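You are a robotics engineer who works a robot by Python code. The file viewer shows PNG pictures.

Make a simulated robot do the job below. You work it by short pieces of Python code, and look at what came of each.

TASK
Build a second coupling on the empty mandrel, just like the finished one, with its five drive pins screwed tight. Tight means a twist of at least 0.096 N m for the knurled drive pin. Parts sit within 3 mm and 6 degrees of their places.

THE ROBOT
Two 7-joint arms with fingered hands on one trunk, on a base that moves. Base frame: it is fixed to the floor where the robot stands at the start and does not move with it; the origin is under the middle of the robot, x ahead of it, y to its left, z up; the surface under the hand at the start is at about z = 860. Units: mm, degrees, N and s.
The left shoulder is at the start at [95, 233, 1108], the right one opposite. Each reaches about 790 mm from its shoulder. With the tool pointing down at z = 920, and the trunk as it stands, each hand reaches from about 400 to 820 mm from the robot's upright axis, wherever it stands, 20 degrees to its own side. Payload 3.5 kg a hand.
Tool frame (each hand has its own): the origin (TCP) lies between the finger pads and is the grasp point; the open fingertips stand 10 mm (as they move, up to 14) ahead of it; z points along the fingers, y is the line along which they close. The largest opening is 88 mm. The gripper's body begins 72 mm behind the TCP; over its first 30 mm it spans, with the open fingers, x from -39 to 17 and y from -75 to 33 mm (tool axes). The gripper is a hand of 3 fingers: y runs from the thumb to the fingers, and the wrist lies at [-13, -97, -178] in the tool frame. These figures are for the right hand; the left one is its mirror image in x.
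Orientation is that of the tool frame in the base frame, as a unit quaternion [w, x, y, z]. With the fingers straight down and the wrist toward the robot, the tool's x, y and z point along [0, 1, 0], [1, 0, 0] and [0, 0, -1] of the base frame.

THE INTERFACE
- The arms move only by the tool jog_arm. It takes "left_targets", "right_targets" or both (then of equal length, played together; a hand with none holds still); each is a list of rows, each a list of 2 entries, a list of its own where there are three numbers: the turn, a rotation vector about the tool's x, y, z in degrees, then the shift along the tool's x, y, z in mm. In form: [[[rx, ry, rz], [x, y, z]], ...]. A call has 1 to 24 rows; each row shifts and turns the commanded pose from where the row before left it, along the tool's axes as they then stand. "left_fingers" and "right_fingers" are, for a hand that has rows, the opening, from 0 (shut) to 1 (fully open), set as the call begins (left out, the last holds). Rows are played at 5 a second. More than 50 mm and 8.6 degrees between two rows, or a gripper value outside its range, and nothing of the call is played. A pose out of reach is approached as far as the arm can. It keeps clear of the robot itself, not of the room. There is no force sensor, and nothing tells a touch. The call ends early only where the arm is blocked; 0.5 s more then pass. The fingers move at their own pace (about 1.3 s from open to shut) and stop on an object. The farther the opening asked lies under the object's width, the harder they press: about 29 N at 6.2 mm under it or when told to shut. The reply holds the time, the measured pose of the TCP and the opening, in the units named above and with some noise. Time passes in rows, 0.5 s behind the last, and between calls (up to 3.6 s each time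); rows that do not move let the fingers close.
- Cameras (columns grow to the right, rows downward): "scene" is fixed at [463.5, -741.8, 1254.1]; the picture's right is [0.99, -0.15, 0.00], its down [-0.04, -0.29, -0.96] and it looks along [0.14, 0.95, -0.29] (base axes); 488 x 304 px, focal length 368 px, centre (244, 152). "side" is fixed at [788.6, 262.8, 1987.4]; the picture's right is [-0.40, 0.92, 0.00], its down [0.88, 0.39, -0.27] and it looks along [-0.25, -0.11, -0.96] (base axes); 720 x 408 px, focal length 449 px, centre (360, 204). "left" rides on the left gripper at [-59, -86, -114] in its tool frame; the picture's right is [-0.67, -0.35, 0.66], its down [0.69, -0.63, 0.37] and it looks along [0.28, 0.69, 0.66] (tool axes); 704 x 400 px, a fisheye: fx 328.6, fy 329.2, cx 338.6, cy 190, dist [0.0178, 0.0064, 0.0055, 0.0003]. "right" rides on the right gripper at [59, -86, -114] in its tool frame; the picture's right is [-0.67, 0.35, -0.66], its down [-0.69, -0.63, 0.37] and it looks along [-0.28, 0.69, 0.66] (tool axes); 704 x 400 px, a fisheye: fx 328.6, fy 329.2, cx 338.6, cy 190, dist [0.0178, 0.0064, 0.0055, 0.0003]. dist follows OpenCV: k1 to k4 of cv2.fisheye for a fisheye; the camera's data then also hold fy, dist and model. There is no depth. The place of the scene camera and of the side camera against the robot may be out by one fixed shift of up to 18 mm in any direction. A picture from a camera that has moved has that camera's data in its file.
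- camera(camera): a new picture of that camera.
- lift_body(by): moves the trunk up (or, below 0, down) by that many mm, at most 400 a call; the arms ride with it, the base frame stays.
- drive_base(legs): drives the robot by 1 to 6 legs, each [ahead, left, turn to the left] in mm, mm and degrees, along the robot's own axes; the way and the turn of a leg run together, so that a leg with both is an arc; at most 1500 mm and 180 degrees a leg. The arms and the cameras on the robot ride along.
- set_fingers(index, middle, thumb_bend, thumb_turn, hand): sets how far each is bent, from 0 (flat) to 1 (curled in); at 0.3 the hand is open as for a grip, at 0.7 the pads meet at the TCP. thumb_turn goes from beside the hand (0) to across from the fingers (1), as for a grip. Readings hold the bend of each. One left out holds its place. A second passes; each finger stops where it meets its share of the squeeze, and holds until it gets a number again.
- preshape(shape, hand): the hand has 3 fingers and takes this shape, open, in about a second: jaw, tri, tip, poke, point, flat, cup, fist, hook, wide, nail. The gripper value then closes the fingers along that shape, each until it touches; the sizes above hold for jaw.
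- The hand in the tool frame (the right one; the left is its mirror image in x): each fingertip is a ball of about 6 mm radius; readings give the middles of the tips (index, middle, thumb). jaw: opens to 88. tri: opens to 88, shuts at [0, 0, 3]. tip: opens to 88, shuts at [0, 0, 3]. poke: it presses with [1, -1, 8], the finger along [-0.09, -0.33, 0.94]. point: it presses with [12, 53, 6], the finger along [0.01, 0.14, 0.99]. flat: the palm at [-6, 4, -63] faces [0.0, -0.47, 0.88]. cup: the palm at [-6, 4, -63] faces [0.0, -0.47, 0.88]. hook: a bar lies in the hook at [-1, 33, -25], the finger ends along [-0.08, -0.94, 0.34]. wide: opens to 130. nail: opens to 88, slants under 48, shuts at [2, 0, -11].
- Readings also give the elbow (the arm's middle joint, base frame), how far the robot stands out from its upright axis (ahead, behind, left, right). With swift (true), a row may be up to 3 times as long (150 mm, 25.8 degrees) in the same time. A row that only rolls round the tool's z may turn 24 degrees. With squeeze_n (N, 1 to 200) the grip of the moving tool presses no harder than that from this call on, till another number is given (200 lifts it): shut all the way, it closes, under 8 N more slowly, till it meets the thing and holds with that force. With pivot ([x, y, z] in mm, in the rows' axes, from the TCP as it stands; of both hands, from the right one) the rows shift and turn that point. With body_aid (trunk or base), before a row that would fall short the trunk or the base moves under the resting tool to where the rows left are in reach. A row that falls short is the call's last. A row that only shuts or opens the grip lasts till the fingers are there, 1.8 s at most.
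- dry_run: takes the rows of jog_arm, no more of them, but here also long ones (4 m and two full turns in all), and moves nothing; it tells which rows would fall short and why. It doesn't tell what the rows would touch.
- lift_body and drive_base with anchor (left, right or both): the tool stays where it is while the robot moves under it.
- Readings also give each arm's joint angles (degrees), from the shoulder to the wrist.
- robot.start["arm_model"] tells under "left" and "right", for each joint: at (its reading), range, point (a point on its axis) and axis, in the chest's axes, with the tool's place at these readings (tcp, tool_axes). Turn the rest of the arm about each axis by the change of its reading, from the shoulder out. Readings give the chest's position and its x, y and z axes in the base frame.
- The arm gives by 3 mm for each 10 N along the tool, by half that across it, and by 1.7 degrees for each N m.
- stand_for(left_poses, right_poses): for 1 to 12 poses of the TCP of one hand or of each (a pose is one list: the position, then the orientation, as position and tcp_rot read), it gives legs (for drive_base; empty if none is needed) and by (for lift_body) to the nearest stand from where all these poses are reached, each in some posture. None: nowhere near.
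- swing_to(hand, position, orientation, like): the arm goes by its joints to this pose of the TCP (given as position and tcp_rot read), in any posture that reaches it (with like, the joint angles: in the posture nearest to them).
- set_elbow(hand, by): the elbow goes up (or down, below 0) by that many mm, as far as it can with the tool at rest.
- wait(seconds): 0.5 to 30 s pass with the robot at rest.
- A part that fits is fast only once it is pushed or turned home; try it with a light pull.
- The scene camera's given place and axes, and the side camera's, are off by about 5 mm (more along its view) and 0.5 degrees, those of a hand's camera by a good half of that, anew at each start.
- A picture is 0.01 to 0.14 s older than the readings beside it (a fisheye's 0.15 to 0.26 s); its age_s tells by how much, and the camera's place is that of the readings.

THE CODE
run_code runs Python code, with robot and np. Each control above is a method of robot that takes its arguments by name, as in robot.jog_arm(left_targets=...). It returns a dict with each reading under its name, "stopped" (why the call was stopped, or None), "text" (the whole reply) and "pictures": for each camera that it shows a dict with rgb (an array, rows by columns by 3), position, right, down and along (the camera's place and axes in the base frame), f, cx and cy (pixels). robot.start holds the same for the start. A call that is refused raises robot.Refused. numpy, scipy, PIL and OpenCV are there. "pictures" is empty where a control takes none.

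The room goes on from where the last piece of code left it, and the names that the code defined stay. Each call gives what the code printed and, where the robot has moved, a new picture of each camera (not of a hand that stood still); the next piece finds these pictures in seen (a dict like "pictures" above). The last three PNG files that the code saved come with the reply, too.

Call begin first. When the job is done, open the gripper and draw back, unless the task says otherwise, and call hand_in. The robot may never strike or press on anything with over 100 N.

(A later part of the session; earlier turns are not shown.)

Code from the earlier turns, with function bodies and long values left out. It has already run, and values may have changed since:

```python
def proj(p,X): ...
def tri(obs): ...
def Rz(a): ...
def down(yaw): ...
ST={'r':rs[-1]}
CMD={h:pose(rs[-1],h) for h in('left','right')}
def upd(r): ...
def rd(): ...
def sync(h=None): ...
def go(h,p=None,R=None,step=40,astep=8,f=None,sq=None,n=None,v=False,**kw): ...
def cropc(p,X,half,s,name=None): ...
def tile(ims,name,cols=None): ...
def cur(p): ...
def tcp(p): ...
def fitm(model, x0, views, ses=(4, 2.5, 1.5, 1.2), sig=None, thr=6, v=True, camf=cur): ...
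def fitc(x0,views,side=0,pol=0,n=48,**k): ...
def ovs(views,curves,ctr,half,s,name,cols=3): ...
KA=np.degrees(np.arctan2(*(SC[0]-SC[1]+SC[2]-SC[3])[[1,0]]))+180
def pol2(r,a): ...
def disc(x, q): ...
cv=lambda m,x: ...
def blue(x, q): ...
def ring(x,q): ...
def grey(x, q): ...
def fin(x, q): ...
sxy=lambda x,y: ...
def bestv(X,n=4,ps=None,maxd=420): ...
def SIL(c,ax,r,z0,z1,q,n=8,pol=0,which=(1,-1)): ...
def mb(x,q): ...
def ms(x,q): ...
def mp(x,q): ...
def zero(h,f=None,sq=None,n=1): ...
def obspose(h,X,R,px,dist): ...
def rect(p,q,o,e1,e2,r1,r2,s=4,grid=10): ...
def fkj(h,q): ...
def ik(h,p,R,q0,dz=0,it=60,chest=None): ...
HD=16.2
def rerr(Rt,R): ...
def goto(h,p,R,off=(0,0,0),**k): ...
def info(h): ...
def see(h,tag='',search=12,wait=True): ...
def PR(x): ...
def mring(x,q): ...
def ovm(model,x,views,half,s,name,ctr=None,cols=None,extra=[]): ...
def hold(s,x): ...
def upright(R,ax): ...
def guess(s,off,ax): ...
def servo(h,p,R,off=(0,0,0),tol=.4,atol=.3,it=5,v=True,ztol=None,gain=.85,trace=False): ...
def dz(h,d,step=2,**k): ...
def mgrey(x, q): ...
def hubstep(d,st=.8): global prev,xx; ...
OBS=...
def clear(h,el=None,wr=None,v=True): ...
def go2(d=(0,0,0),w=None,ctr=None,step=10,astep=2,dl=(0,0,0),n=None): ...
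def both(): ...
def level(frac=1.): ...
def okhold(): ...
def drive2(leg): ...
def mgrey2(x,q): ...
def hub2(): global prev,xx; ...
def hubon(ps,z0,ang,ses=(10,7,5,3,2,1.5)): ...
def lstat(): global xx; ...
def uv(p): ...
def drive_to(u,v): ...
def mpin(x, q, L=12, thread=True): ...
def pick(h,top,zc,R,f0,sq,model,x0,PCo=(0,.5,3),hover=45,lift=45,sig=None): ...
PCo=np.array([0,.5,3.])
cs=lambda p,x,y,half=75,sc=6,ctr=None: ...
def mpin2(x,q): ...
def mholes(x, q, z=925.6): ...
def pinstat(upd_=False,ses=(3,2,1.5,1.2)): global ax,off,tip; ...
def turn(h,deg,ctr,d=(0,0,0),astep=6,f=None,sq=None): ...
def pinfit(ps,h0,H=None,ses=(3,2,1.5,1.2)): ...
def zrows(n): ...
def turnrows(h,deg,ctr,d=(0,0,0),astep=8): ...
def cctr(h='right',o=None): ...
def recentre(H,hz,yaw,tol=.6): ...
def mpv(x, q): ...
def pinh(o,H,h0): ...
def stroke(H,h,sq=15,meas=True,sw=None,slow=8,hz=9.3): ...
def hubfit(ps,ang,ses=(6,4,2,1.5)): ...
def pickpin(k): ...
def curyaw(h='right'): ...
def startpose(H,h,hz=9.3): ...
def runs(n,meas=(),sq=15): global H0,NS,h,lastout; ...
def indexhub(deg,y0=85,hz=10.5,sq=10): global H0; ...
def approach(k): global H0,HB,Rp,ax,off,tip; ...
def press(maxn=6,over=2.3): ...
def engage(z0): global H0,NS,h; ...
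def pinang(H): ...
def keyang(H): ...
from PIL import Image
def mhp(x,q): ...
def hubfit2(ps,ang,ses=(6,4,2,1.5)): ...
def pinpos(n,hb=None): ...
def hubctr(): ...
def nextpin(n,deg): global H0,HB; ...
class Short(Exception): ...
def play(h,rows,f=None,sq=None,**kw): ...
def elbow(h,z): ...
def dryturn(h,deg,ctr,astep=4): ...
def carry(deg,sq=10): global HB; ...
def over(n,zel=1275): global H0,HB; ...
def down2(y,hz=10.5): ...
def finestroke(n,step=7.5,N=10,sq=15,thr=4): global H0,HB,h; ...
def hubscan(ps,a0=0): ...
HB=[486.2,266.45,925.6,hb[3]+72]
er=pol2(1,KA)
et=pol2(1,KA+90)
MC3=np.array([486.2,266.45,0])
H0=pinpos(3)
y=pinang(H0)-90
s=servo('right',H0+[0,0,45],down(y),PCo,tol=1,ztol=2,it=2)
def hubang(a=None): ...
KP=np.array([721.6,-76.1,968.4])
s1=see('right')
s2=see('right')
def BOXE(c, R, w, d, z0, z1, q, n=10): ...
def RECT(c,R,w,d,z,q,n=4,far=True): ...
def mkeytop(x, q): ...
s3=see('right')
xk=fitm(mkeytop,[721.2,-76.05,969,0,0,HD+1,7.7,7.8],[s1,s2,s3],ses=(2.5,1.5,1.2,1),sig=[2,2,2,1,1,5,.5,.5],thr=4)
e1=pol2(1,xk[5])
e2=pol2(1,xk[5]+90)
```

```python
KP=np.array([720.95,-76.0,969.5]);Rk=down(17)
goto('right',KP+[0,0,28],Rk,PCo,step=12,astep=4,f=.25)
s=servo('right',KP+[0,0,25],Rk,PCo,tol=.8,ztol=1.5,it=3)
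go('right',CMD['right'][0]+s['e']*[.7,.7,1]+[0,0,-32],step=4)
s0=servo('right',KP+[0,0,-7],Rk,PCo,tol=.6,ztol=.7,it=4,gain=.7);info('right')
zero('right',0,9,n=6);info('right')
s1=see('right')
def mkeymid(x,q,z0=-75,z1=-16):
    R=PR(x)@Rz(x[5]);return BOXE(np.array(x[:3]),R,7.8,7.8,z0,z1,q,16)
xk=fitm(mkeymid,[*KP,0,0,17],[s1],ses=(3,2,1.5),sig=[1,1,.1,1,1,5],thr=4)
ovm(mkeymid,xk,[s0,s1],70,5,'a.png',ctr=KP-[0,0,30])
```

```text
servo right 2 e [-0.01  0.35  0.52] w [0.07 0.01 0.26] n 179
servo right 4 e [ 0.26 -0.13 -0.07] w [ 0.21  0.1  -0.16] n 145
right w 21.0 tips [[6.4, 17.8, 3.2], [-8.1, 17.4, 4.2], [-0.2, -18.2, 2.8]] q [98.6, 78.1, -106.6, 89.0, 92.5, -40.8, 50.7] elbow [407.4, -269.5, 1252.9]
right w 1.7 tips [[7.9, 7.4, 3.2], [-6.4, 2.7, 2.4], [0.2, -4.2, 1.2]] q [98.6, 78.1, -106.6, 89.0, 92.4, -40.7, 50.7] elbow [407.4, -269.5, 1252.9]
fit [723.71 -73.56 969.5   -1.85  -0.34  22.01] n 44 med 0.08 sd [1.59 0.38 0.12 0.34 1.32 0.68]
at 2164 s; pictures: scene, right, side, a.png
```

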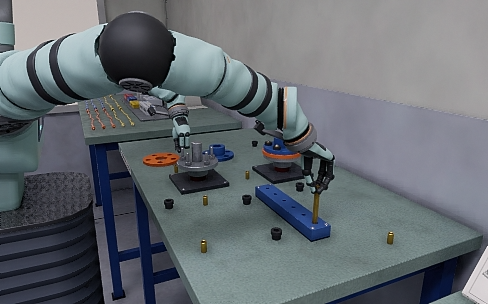

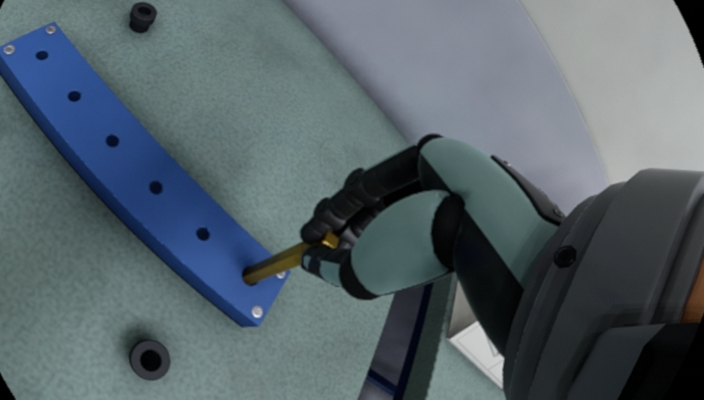

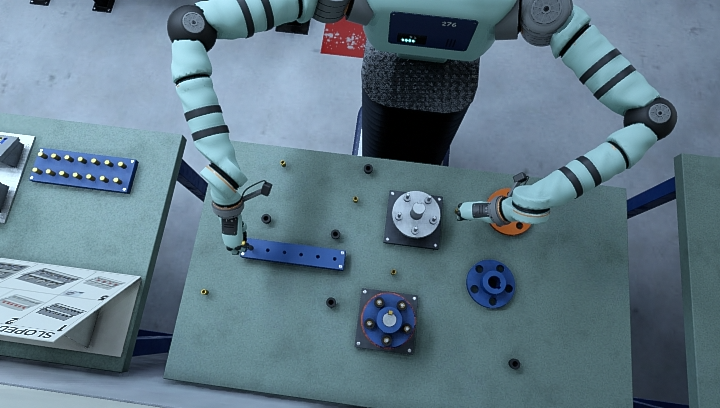

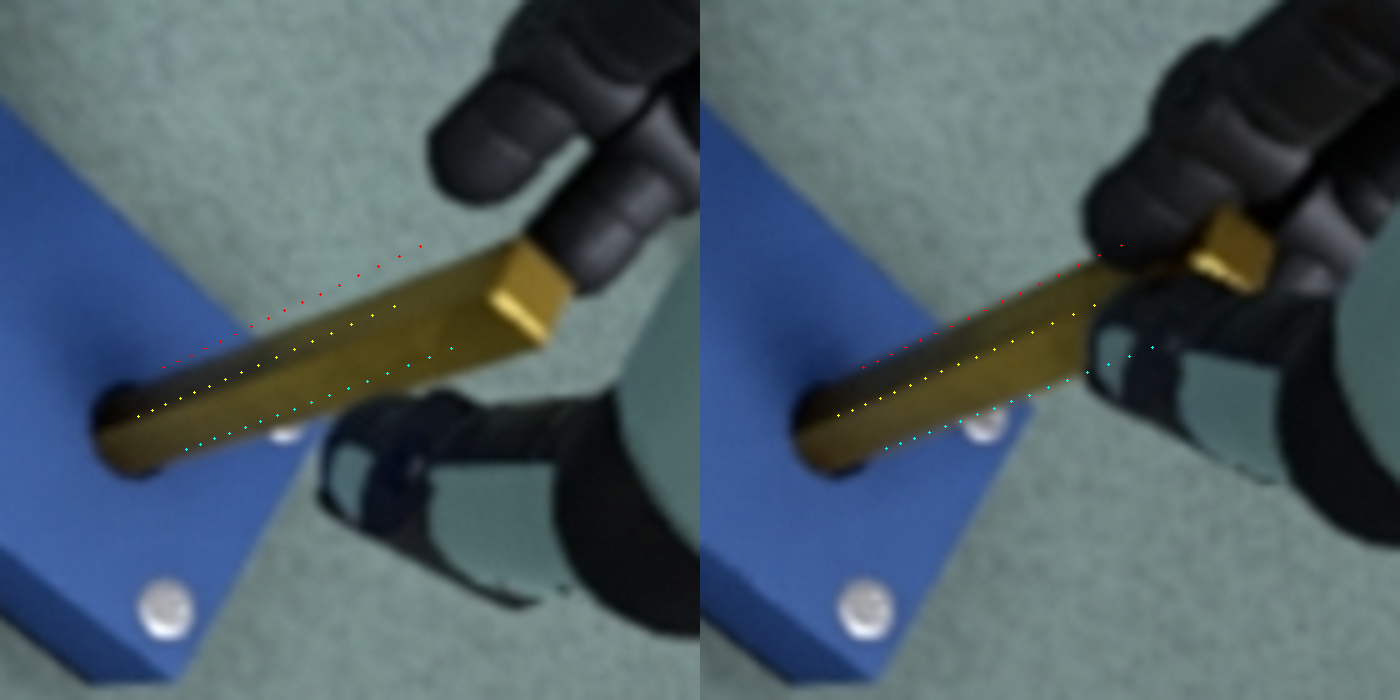

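```python
zero('right',.25,9,n=4);dz('right',25,5)
r=upd(robot.preshape(shape='tip',hand='right'));info('right')
zero('right',.22,9,n=6);info('right')
s=see('right')
xk=fitm(mkeytop,[*KP,0,0,18,7.8,7.8],[s],ses=(4,2.5,1.5,1.2),sig=[2,2,.2,1,1,5,.1,.1],thr=4)
ovm(mkeytop,xk,[s],70,5,'a.png',ctr=KP-[0,0,20])
zero('right',.08,9,n=4);info('right');zero('right',0,9,n=4);info('right');s=see('right');cropc(s,(335,245),70,5,'b.png');zero('right',.22,9,n=4)
```

```text
right w 81.9 tips [[0.8, 48.6, 1.8], [-8.2, -3.2, -38.7], [-0.2, -49.2, 1.6]] q [100.8, 79.2, -105.4, 89.1, 96.2, -44.2, 49.1] elbow [405.4, -271.9, 1258.7]
right w 20.9 tips [[0.8, 15.2, 3.0], [-8.3, -2.6, -39.9], [-0.7, -15.4, 2.1]] q [100.8, 79.2, -105.4, 89.1, 96.2, -44.2, 49.1] elbow [405.4, -271.9, 1258.7]
fit [721.25 -76.61 969.5   -0.02  -0.38  16.07   7.82   7.58] n 46 med 0.07 sd [0.24 0.13 0.24 0.39 1.18 0.96 0.12 0.16]
right w 5.7 tips [[1.0, 9.2, 3.6], [-6.2, -3.0, -40.6], [-0.3, -9.4, 3.1]] q [100.8, 79.2, -105.4, 89.1, 96.2, -44.2, 49.1] elbow [405.4, -271.9, 1258.7]
right w 0.0 tips [[2.3, 1.6, 3.2], [-6.6, -3.0, -42.2], [-1.1, -6.0, 3.5]] q [100.8, 79.2, -105.4, 89.1, 96.2, -44.2, 49.0] elbow [405.4, -271.9, 1258.7]
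at 2178 s; pictures: scene, right, side, a.png, b.png
```

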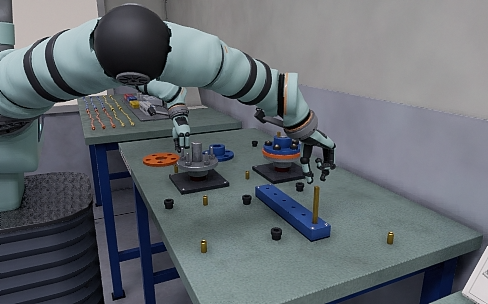

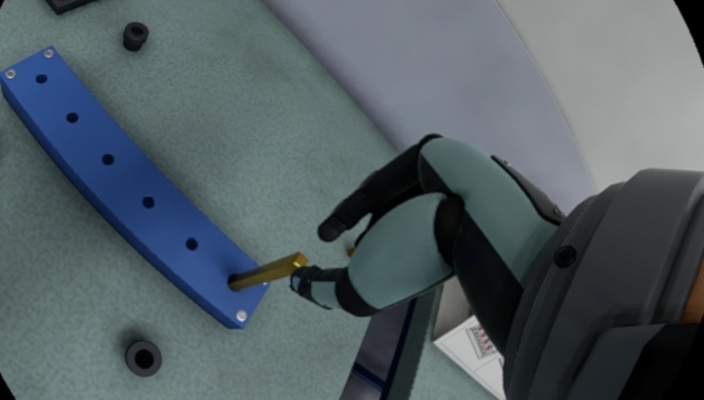

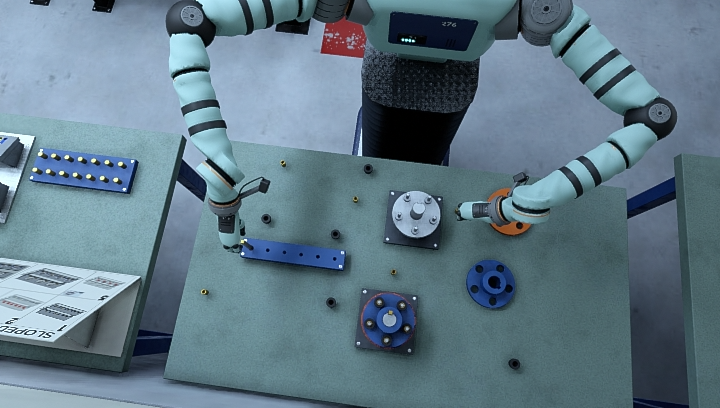

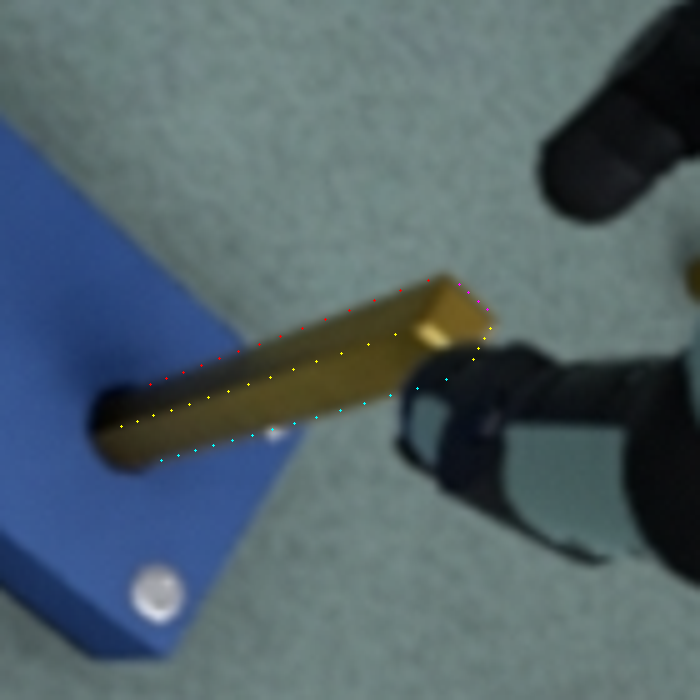

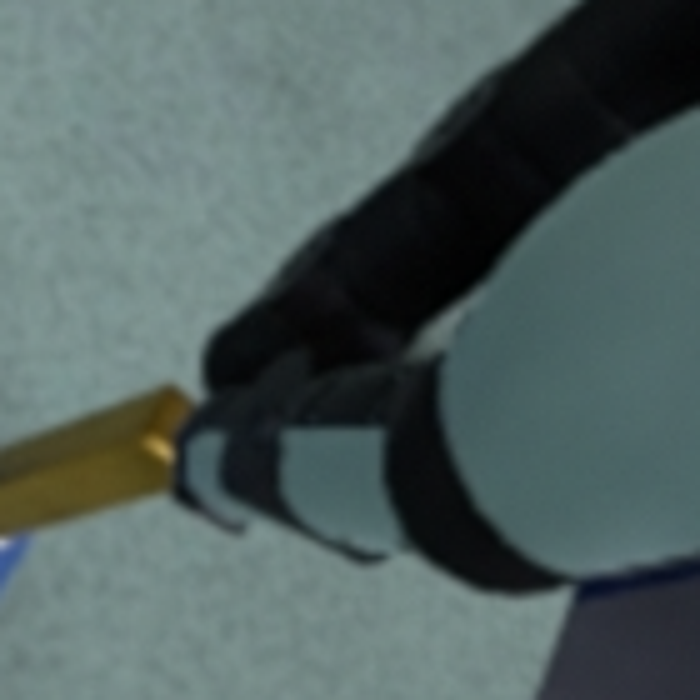

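```python
PCt=np.array([.2,0,3.]);KP=np.array([721.1,-76.4,969.5]);Rk=down(16.5)
s=servo('right',KP+[0,0,15],Rk,PCt,tol=.8,ztol=1.5,it=2)
go('right',CMD['right'][0]+s['e']*[.7,.7,1]+[0,0,-23],step=4)
s0=servo('right',KP+[0,0,-8],Rk,PCt,tol=.5,ztol=.8,it=5,gain=.7);info('right')
zero('right',0,9,n=6);info('right')
s1=see('right')
xk=fitm(mkeymid,[*KP,0,0,16.5],[s1],ses=(3,2,1.5),sig=[.7,.7,.1,.5,.5,5],thr=4)
ovm(mkeymid,xk,[s0,s1],70,5,'a.png',ctr=KP-[0,0,30])
```

```text
servo right 2 e [ 0.04  0.74 -0.37] w [ 0.22 -0.06 -0.2 ] n 176
servo right 1 e [-0.14 -0.06  0.11] w [-0.11 -0.11  0.16] n 156
right w 18.6 tips [[0.6, 14.5, 4.0], [-6.7, -3.2, -40.2], [0.1, -15.8, 2.3]] q [97.8, 78.0, -105.6, 88.6, 92.5, -41.3, 51.4] elbow [406.4, -272.3, 1247.9]
right w 3.5 tips [[1.2, 5.8, 2.9], [-7.2, -2.2, -47.9], [-0.3, -10.0, 1.4]] q [97.8, 78.0, -105.6, 88.6, 92.4, -41.3, 51.5] elbow [406.4, -272.3, 1247.9]
fit [721.08 -77.59 969.5    0.55  -0.75  19.9 ] n 43 med 0.07 sd [0.79 0.29 0.12 0.42 1.13 0.68]
at 2187 s; pictures: scene, right, side, a.png
```

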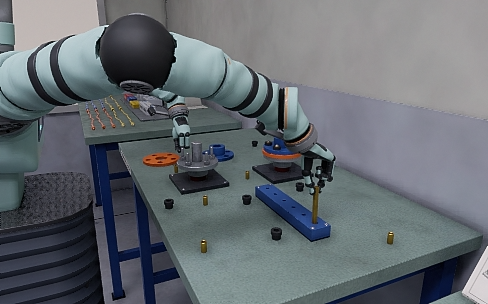

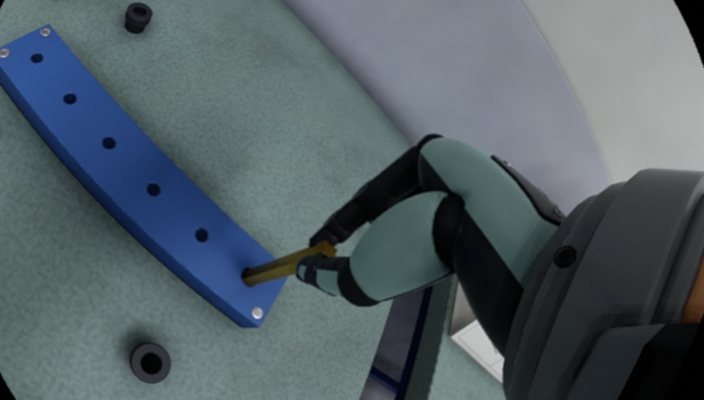

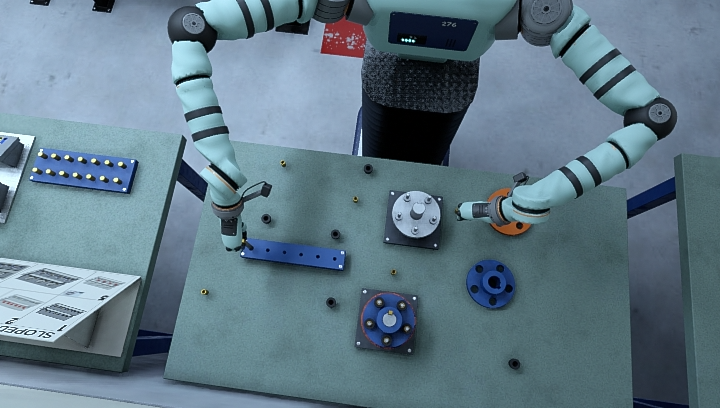

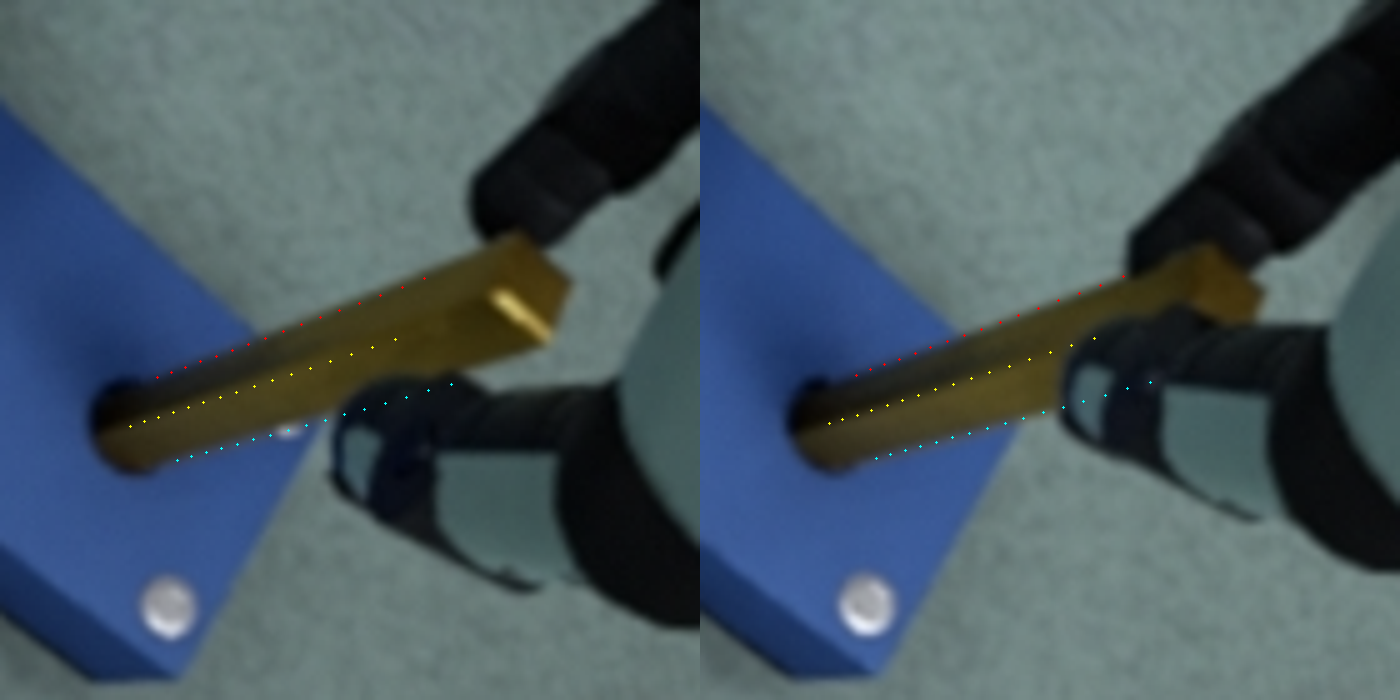

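```python
go('right',CMD['right'][0]+CMD['right'][1][:,1]*1.0,n=1)
dz('right',20,2.5);s2=see('right');info('right')
dz('right',25,4);s3=see('right');info('right')
def mkeybot(x,q,L=85):  # bottom centre, tilt, yaw
    R=PR(x)@Rz(x[5]);c=np.array(x[:3])
    return BOXE(c,R,7.8,7.8,4,L,q,18)+RECT(c,R,7.4,7.4,0,q,far=False)
a,Ra=tcp(s3);g=[*(a+Ra@[0,-1.5,-5+110]),0,0,19]
xk=fitm(mkeybot,g,[s3],ses=(8,4,2,1.5),sig=[3,3,4,2,2,5],thr=4);print(np.array(g))
ovm(mkeybot,xk,[s2,s3],70,5,'a.png',ctr=np.array(xk[:3])+[0,0,60])
```

```text
right w 3.5 tips [[1.2, 5.8, 2.9], [-6.3, -1.6, -49.0], [-0.3, -10.0, 1.4]] q [99.7, 79.1, -104.6, 89.0, 95.4, -44.4, 50.3] elbow [402.5, -272.8, 1254.8]
right w 2.2 tips [[1.1, 7.1, 3.2], [-6.3, -1.6, -49.0], [1.7, -9.0, 2.0]] q [101.9, 80.0, -103.3, 88.8, 99.1, -48.1, 48.8] elbow [401.2, -276.7, 1264.6]
fit [692.2  -65.65 966.85  -1.4   -0.34   5.84] n 38 med 0.04 sd [1.04 0.38 2.51 0.34 1.18 0.6 ]
[720.57 -75.32 905.69   0.     0.    19.  ]
at 2192 s; pictures: scene, right, side, a.png
```

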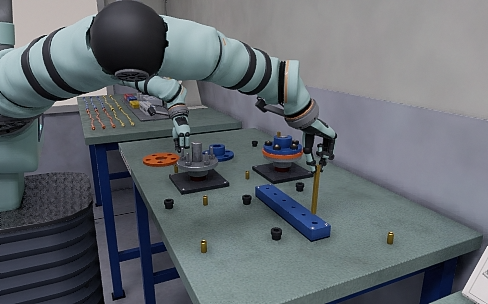

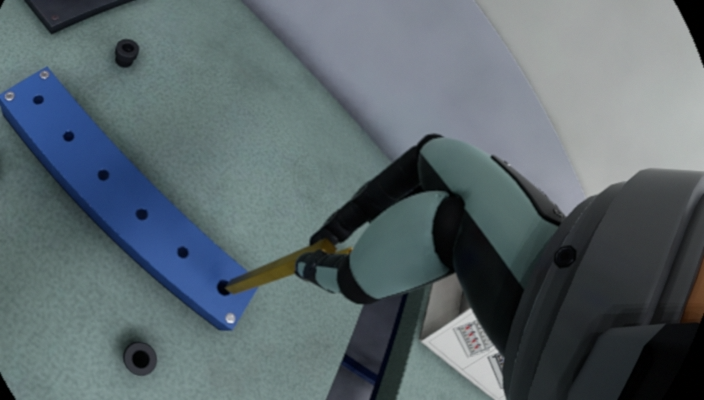

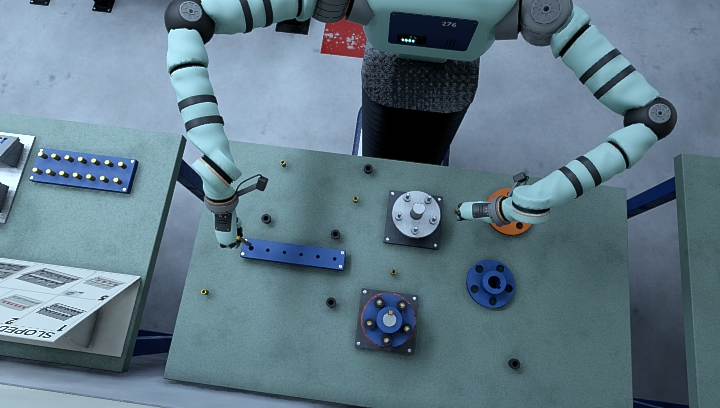

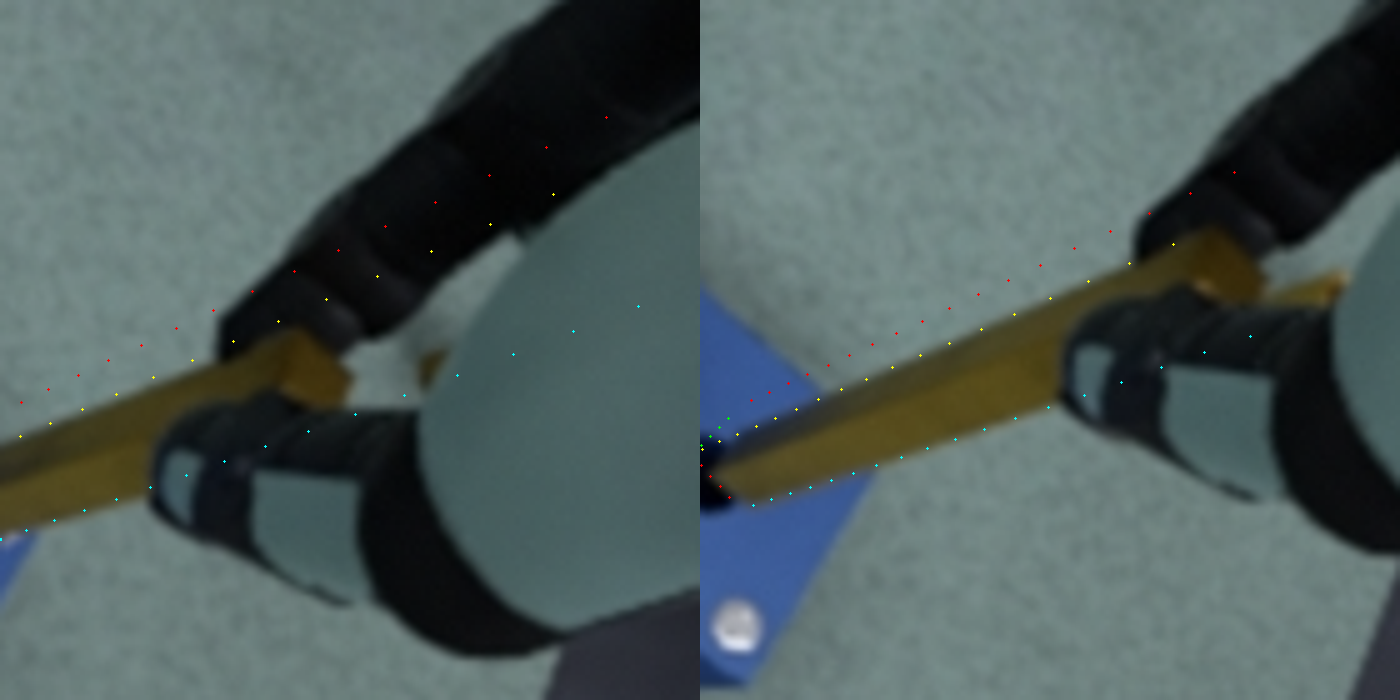

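```python
OBS.pop('key',None)
go('right',[CMD['right'][0][0],CMD['right'][0][1],1105],step=10)
T0=MC3+er*38
go('right',T0+[0,0,1105],down(HD),step=14,astep=3);info('right');clear('right')
if ST['r']['right_elbow'][2]>1370:elbow('right',1330)
go('right',T0+[0,0,1075],step=6)
s=see('right');o=see('left',wait=False);print(tcp(s)[0]-T0)
tile([Image.fromarray(s['rgb']).resize((1408,800)),Image.fromarray(o['rgb']).resize((1408,800))],'a.png',1)
```

```text
right w 2.4 tips [[0.9, 6.4, 4.1], [-6.3, -1.6, -49.0], [0.4, -8.7, 2.2]] q [138.7, 40.3, -100.4, 112.4, 111.3, -80.7, 124.6] elbow [388.1, -56.6, 1387.6]
right elbow [ 388.1  -56.6 1387.6] clear [(232, 'upper', 'table'), (242, 'cam', 'mandrel'), (245, 'cam', 'hubpins'), (277, 'fore', 'mandrel')]
right w 2.4 tips [[0.9, 6.4, 4.1], [-6.3, -1.6, -49.0], [0.4, -8.7, 2.2]] q [123.3, 40.6, -83.8, 112.6, 110.5, -100.0, 131.2] elbow [428.4, -61.9, 1329.5]
[   2.47    0.82 1075.15]
at 2205 s; pictures: scene, right, side, a.png
```

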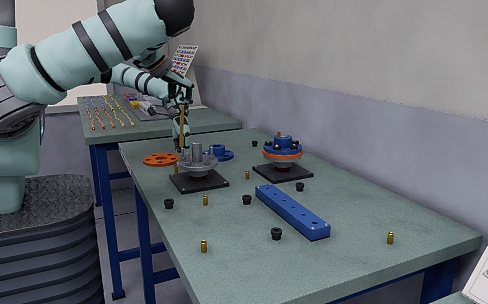

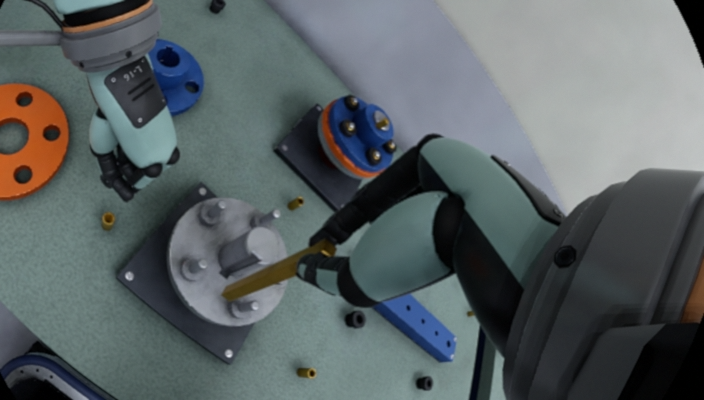

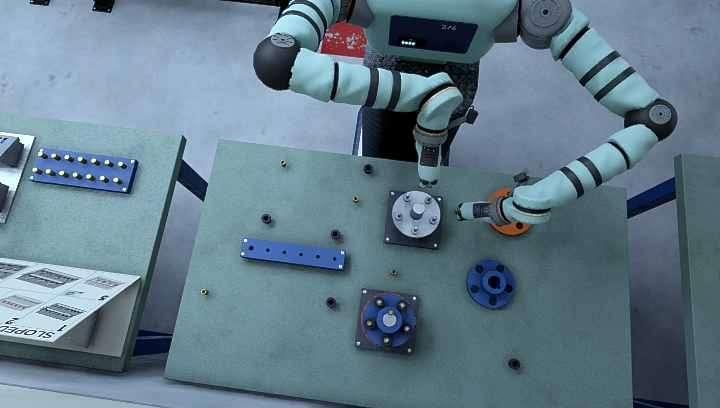

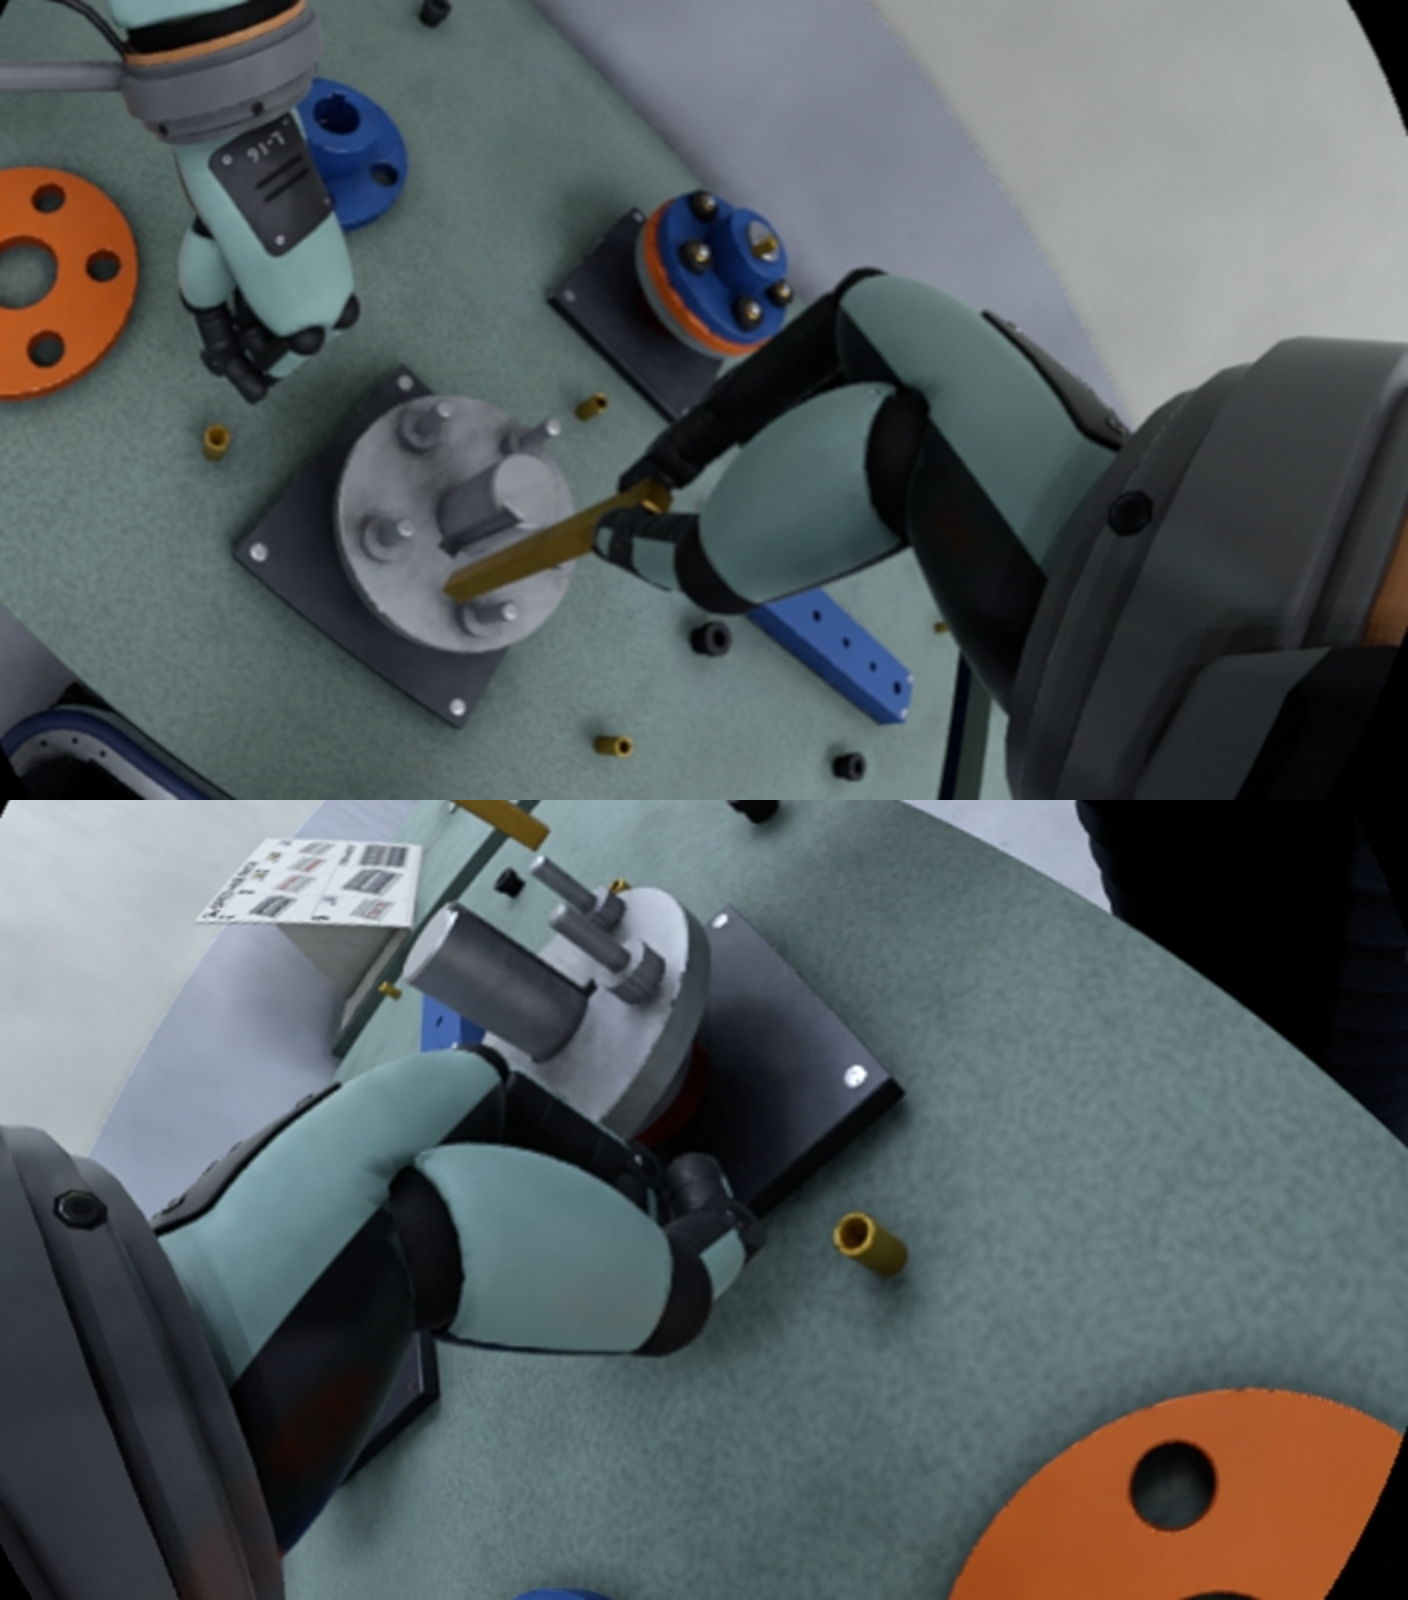

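```python
try:
    B=tri([(cur(s),(227,293)),(cur(o),(270,17))])
except Exception as e: print(e)
print(B)
```

```text
(array([441.13, 254.48, 974.05]), [array([-0.4,  0.5]), array([-0.7,  0.4])])
at 2205 s; pictures: none, as the robot has not moved
```

```python
a,Ra=tcp(s);pin_=a+Ra@np.array([.6,-1.2,3]);v=pin_-B[0];print(np.linalg.norm(v));v/=np.linalg.norm(v)
kb=Ra.T@(B[0]-a);kax=Ra.T@v;print(kb,kax)
def keyguess(s,yaw):
    a,Ra=tcp(s);v=Ra@kax;return [*(a+Ra@kb),np.degrees(-v[1]),np.degrees(v[0]),yaw]
Rp=upright(down(HD-2),kax)
goto('right',MC3+er*34+[0,0,972],Rp,kb,step=4,astep=2)
goto('right',MC3+er*32+[0,0,945],Rp,kb,step=5)
s=see('right');o=see('left',wait=False);g=keyguess(s,17);print(np.array(g))
xk=fitm(mkeybot,g,[s,o],ses=(4,2.5,1.5,1.2),sig=[2,2,2,2,2,5],thr=4)
ovm(mkeybot,xk,[s,o],70,6,'a.png',ctr=np.array(xk[:3])+[0,0,25])
```

```text
98.61688745027048
[  0.72 -11.87 101.04] [-0.    0.11 -0.99]
[459.23 256.68 945.17  -0.07  -0.48  17.  ]
fit [459.57 256.76 945.29  -1.32  -8.71  -2.48] n 35 med 0.15 sd [0.17 0.19 0.19 0.28 0.26 1.66]
at 2208 s; pictures: scene, right, side, a.png
```

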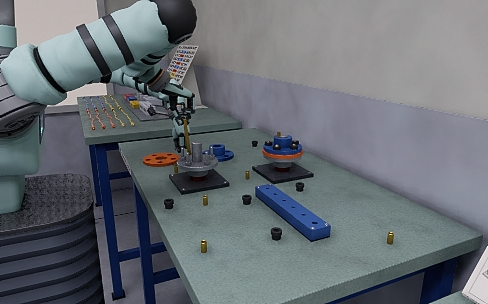

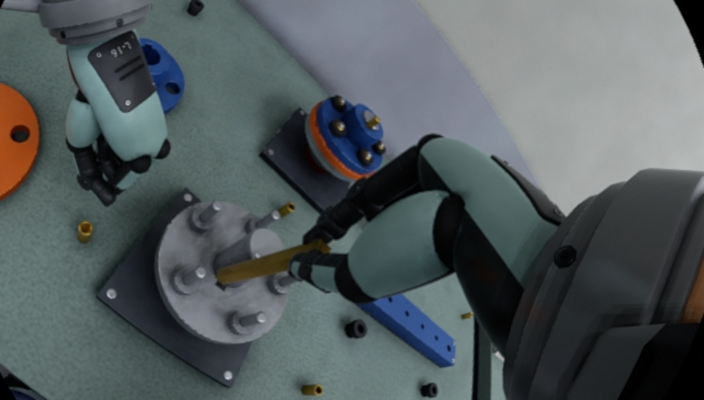

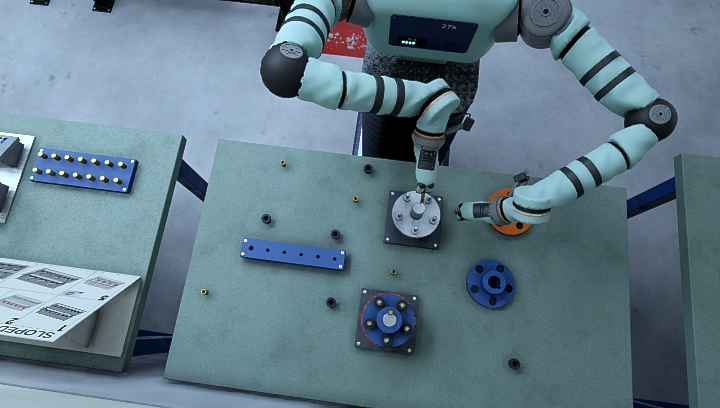

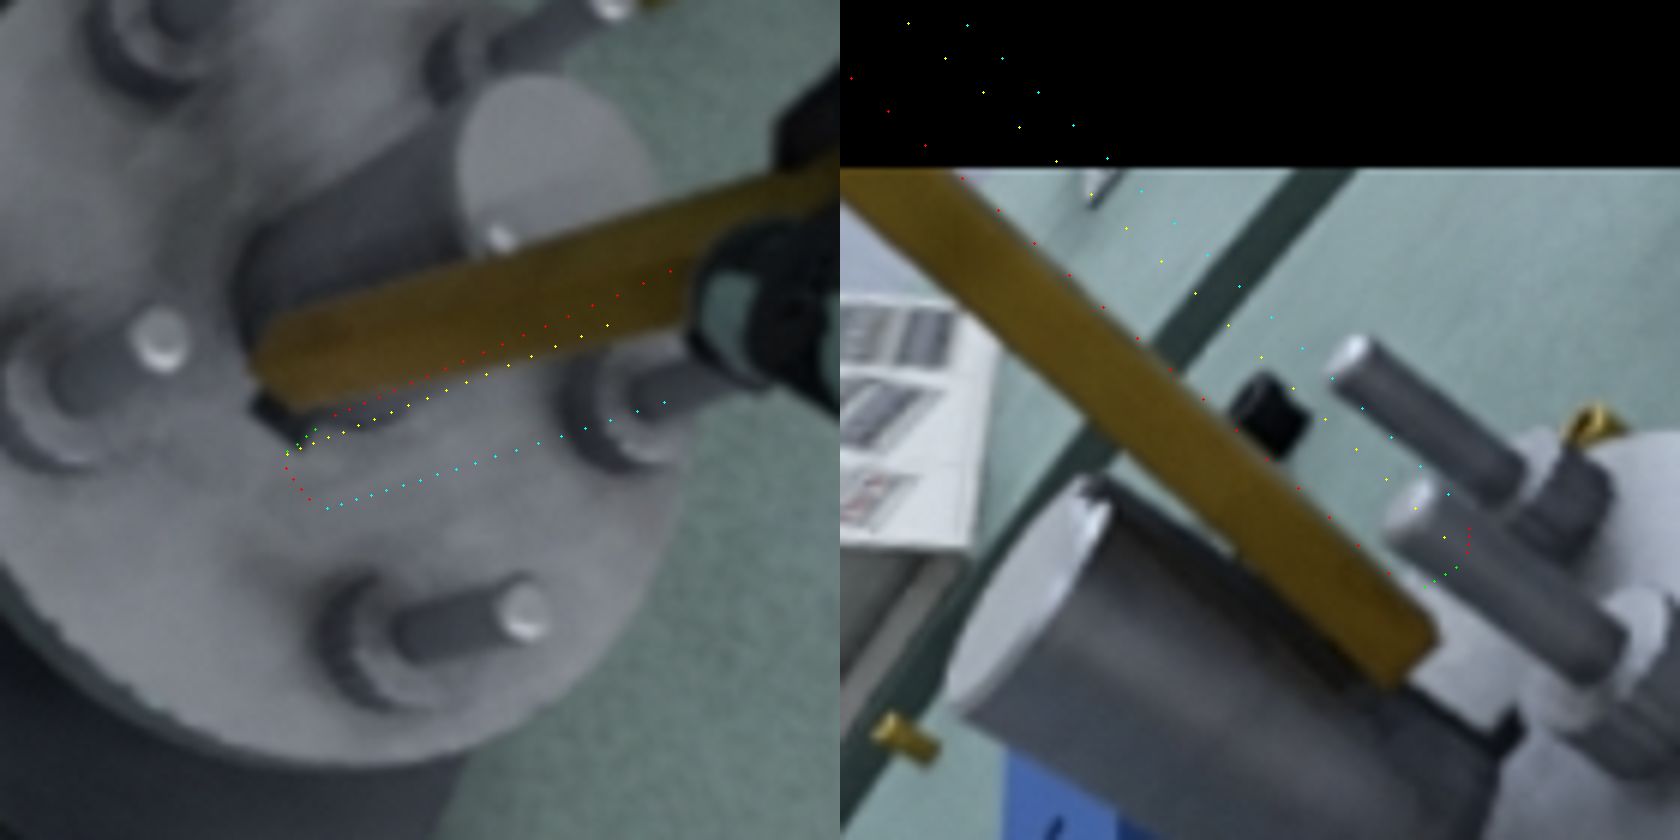

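```python
info('right')
def yel(p):
    q=dict(p);r=p['rgb'].astype(float);Y=np.clip((r[...,0]-r[...,2])*2+60,0,255)
    q['rgb']=np.repeat(Y[...,None],3,2).astype(np.uint8)
    for k in list(q):
        if k in('f_','fimg','flt'):q.pop(k)
    return q
c0=proj(cur(s),np.array(xk[:3])+[0,0,25])[0];c1=proj(cur(o),np.array(xk[:3])+[0,0,25])[0]
u0=np.round(c0)-70+np.array([282,362])/6;u1=np.round(c1)-70+np.array([1405-840,655])/6
B=tri([(cur(s),u0),(cur(o),u1)]);print(B,(B[0]-MC3)@er,(B[0]-MC3)@et)
a,Ra=tcp(s);pin_=a+Ra@np.array([.6,-1.2,3]);v=pin_-B[0];print(np.linalg.norm(v),(pin_-MC3)@er,(pin_-MC3)@et)
```

```text
right w 1.9 tips [[4.9, 4.8, 4.3], [-6.3, -1.6, -49.0], [4.9, -11.6, 3.2]] q [118.7, 36.3, -90.0, 117.1, 96.8, -101.1, 143.3] elbow [440.9, -42.1, 1302.5]
(array([465.17, 268.36, 944.22]), [array([ 0.2, -0.3]), array([ 0.4, -0.2])]) 19.65903333188699 -7.705663691536336
100.46334235857805 29.39013506376372 1.5078633184525123
at 2208 s; pictures: none, as the robot has not moved
```

```python
def yel(p):
    q=dict(p);r=p['rgb'].astype(float);Y=np.clip((r[...,0]-r[...,2])*2+60,0,255)
    q['rgb']=np.repeat(Y[...,None],3,2).astype(np.uint8);q.pop('fl',None);return q
def mkeysil(x,q,L=80):
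    R=PR(x)@Rz(x[5]);c=np.array(x[:3]);cam=R.T@(q['position']-c);out=[]
    for sx in(1,-1):
        for sy in(1,-1):
            fx=sx*cam[0]>3.9;fy=sy*cam[1]>3.9
            X=c+R@np.array([sx*3.85,sy*3.85,0])+np.linspace(4,L,20)[:,None]*R[:,2]
            out.append((X,np.tile(R[:,2],(20,1)),0,np.full(20,bool(fx!=fy))))
    return out+RECT(c,R,7.4,7.4,.2,q,far=False)
KY=17
def keystat(g=None,ses=(7,4,2.5,1.5),upd_=True,name='a.png',L=80):
    global kb,kax,KY
    s=see('right');o=see('left',wait=False);g=keyguess(s,KY) if g is None else g
    m=lambda x,q:mkeysil(x,q,L)
    x=fitm(m,g,[yel(s),yel(o)],ses=ses,sig=[3,3,1.5,3,3,4],thr=8,v=False)
    a,Ra=tcp(s);v=PR(x)[:,2];b=np.array(x[:3]);tp=np.array(ST['r']['right_fingertips'])
    print('bottom r %.2f t %.2f z %.2f | tilt r %.2f t %.2f yaw %.1f | top r %.1f t %.1f | tips %s'%((b-MC3)@er,(b-MC3)@et,b[2],np.degrees(v@er),np.degrees(v@et),x[5],(b+100*v-MC3)@er,(b+100*v-MC3)@et,tp[[0,2]].tolist()))
    if upd_:kb=Ra.T@(b-a);kax=Ra.T@v
    if name:ovm(m,x,[s,o],70,6,name,ctr=b+[0,0,25])
    return x,s,o
a,Ra=tcp(s);kb=Ra.T@(B[0]-a);kax=Ra.T@((a+Ra@np.array([4.5,-3.3,3])-B[0])/100.3)
go('right',CMD['right'][0]+er*6+et*5,n=3)
x,s,o=keystat();x,s,o=keystat()
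```

```text
bottom r 26.33 t -4.14 z 945.86 | tilt r 6.26 t 4.51 yaw 23.9 | top r 37.3 t 3.7 | tips [[4.0, 5.1, 3.5], [4.9, -11.6, 3.2]]
bottom r 28.90 t -2.62 z 945.47 | tilt r 4.59 t 3.63 yaw 12.9 | top r 36.9 t 3.7 | tips [[2.7, 5.8, 3.3], [4.2, -10.1, 3.8]]
at 2210 s; pictures: scene, right, side, a.png
```

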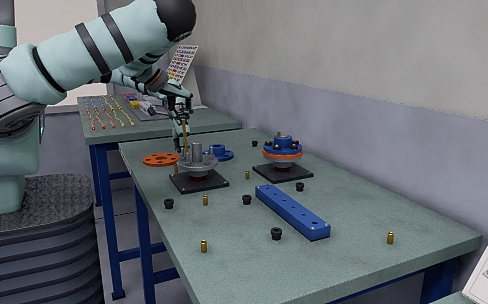

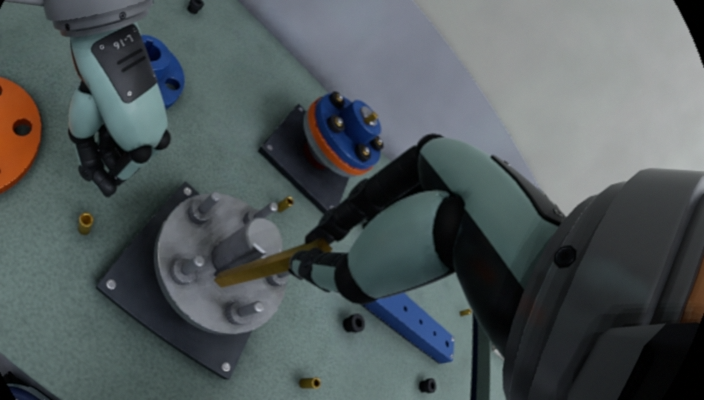

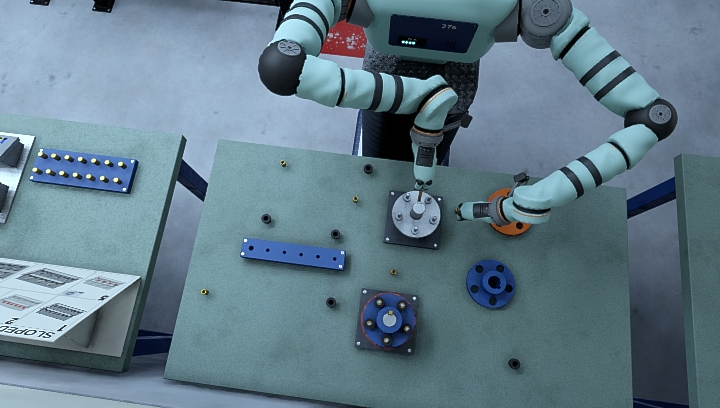

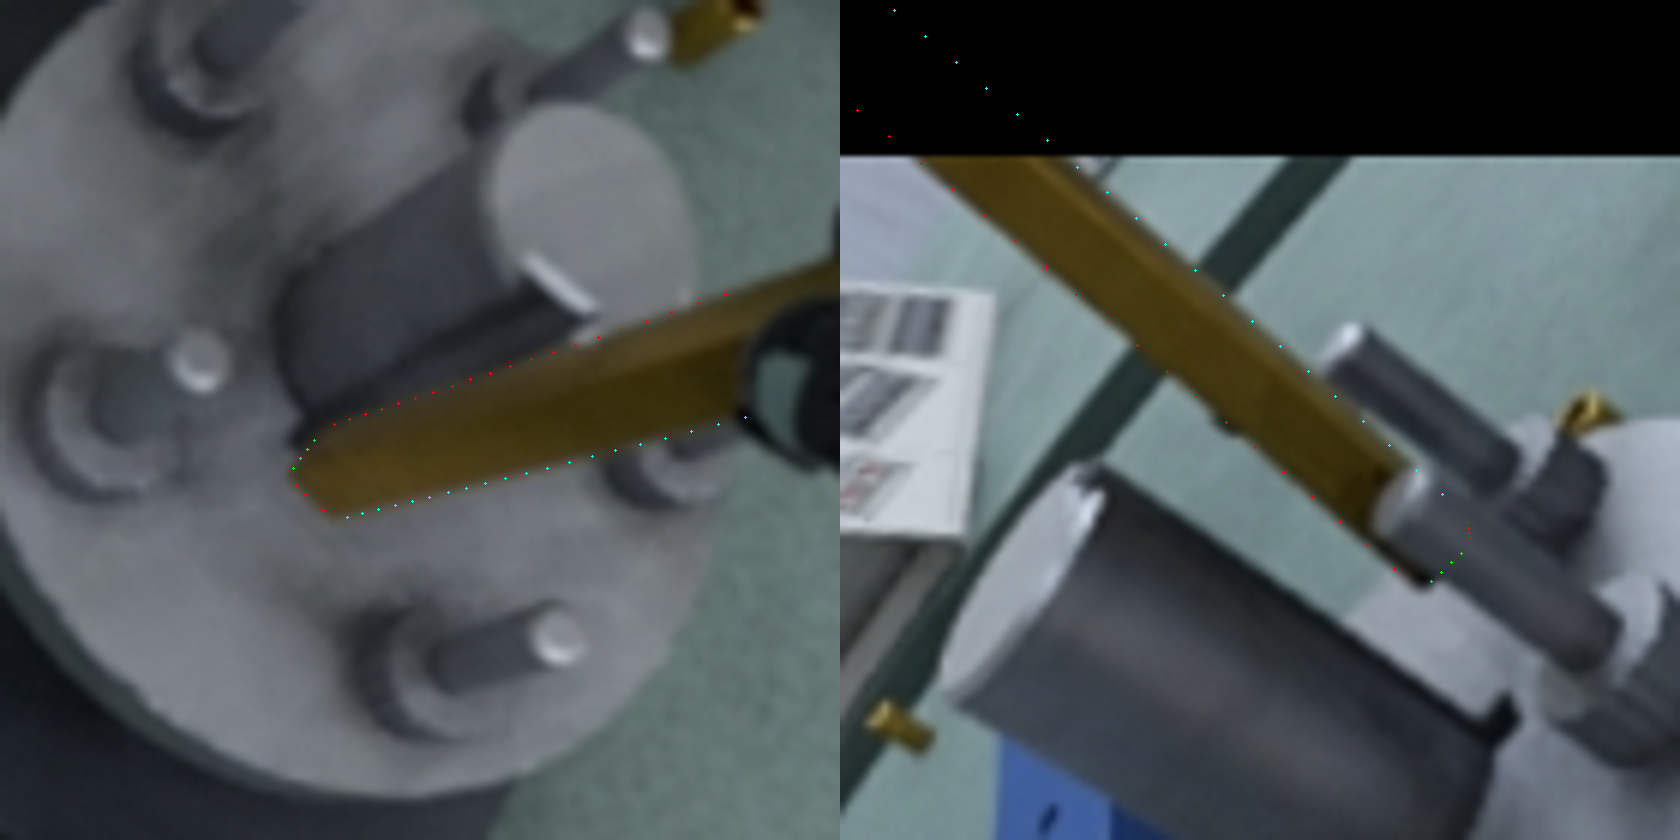

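```python
for i in range(6):
    x,s,o=keystat(name=None if i<5 else 'a.png');print(ST['r']['clock'],ST['r']['right_bend'])
```

```text
bottom r 29.00 t -2.32 z 945.62 | tilt r 4.44 t 3.56 yaw 13.3 | top r 36.7 t 3.9 | tips [[2.7, 5.8, 3.3], [4.2, -10.1, 3.8]]
2210.7 [0.69, 1.0, 0.68, 0.99]
bottom r 28.95 t -2.21 z 945.57 | tilt r 4.52 t 3.40 yaw 13.1 | top r 36.8 t 3.7 | tips [[2.7, 5.8, 3.3], [4.2, -10.1, 3.8]]
2211.2 [0.69, 1.0, 0.68, 0.99]
bottom r 31.04 t -1.09 z 945.73 | tilt r 3.17 t 2.97 yaw 3.0 | top r 36.6 t 4.1 | tips [[2.0, 6.8, 4.0], [4.0, -9.8, 3.3]]
2211.8 [0.68, 1.0, 0.67, 0.99]
bottom r 31.35 t -0.03 z 945.59 | tilt r 3.08 t 2.69 yaw 6.6 | top r 36.7 t 4.7 | tips [[2.0, 6.8, 4.0], [2.9, -7.7, 2.0]]
2212.3 [0.68, 1.0, 0.67, 1.0]
bottom r 31.44 t 0.27 z 945.51 | tilt r 3.05 t 2.50 yaw 6.8 | top r 36.8 t 4.6 | tips [[2.0, 6.8, 4.0], [2.9, -7.7, 2.0]]
2212.8 [0.68, 1.0, 0.67, 1.0]
bottom r 31.29 t 0.44 z 945.06 | tilt r 3.20 t 2.32 yaw 6.4 | top r 36.9 t 4.5 | tips [[2.0, 6.8, 4.0], [2.9, -7.7, 2.0]]
2213.3 [0.68, 1.0, 0.67, 1.0]
at 2213 s; pictures: scene, side, a.png
```

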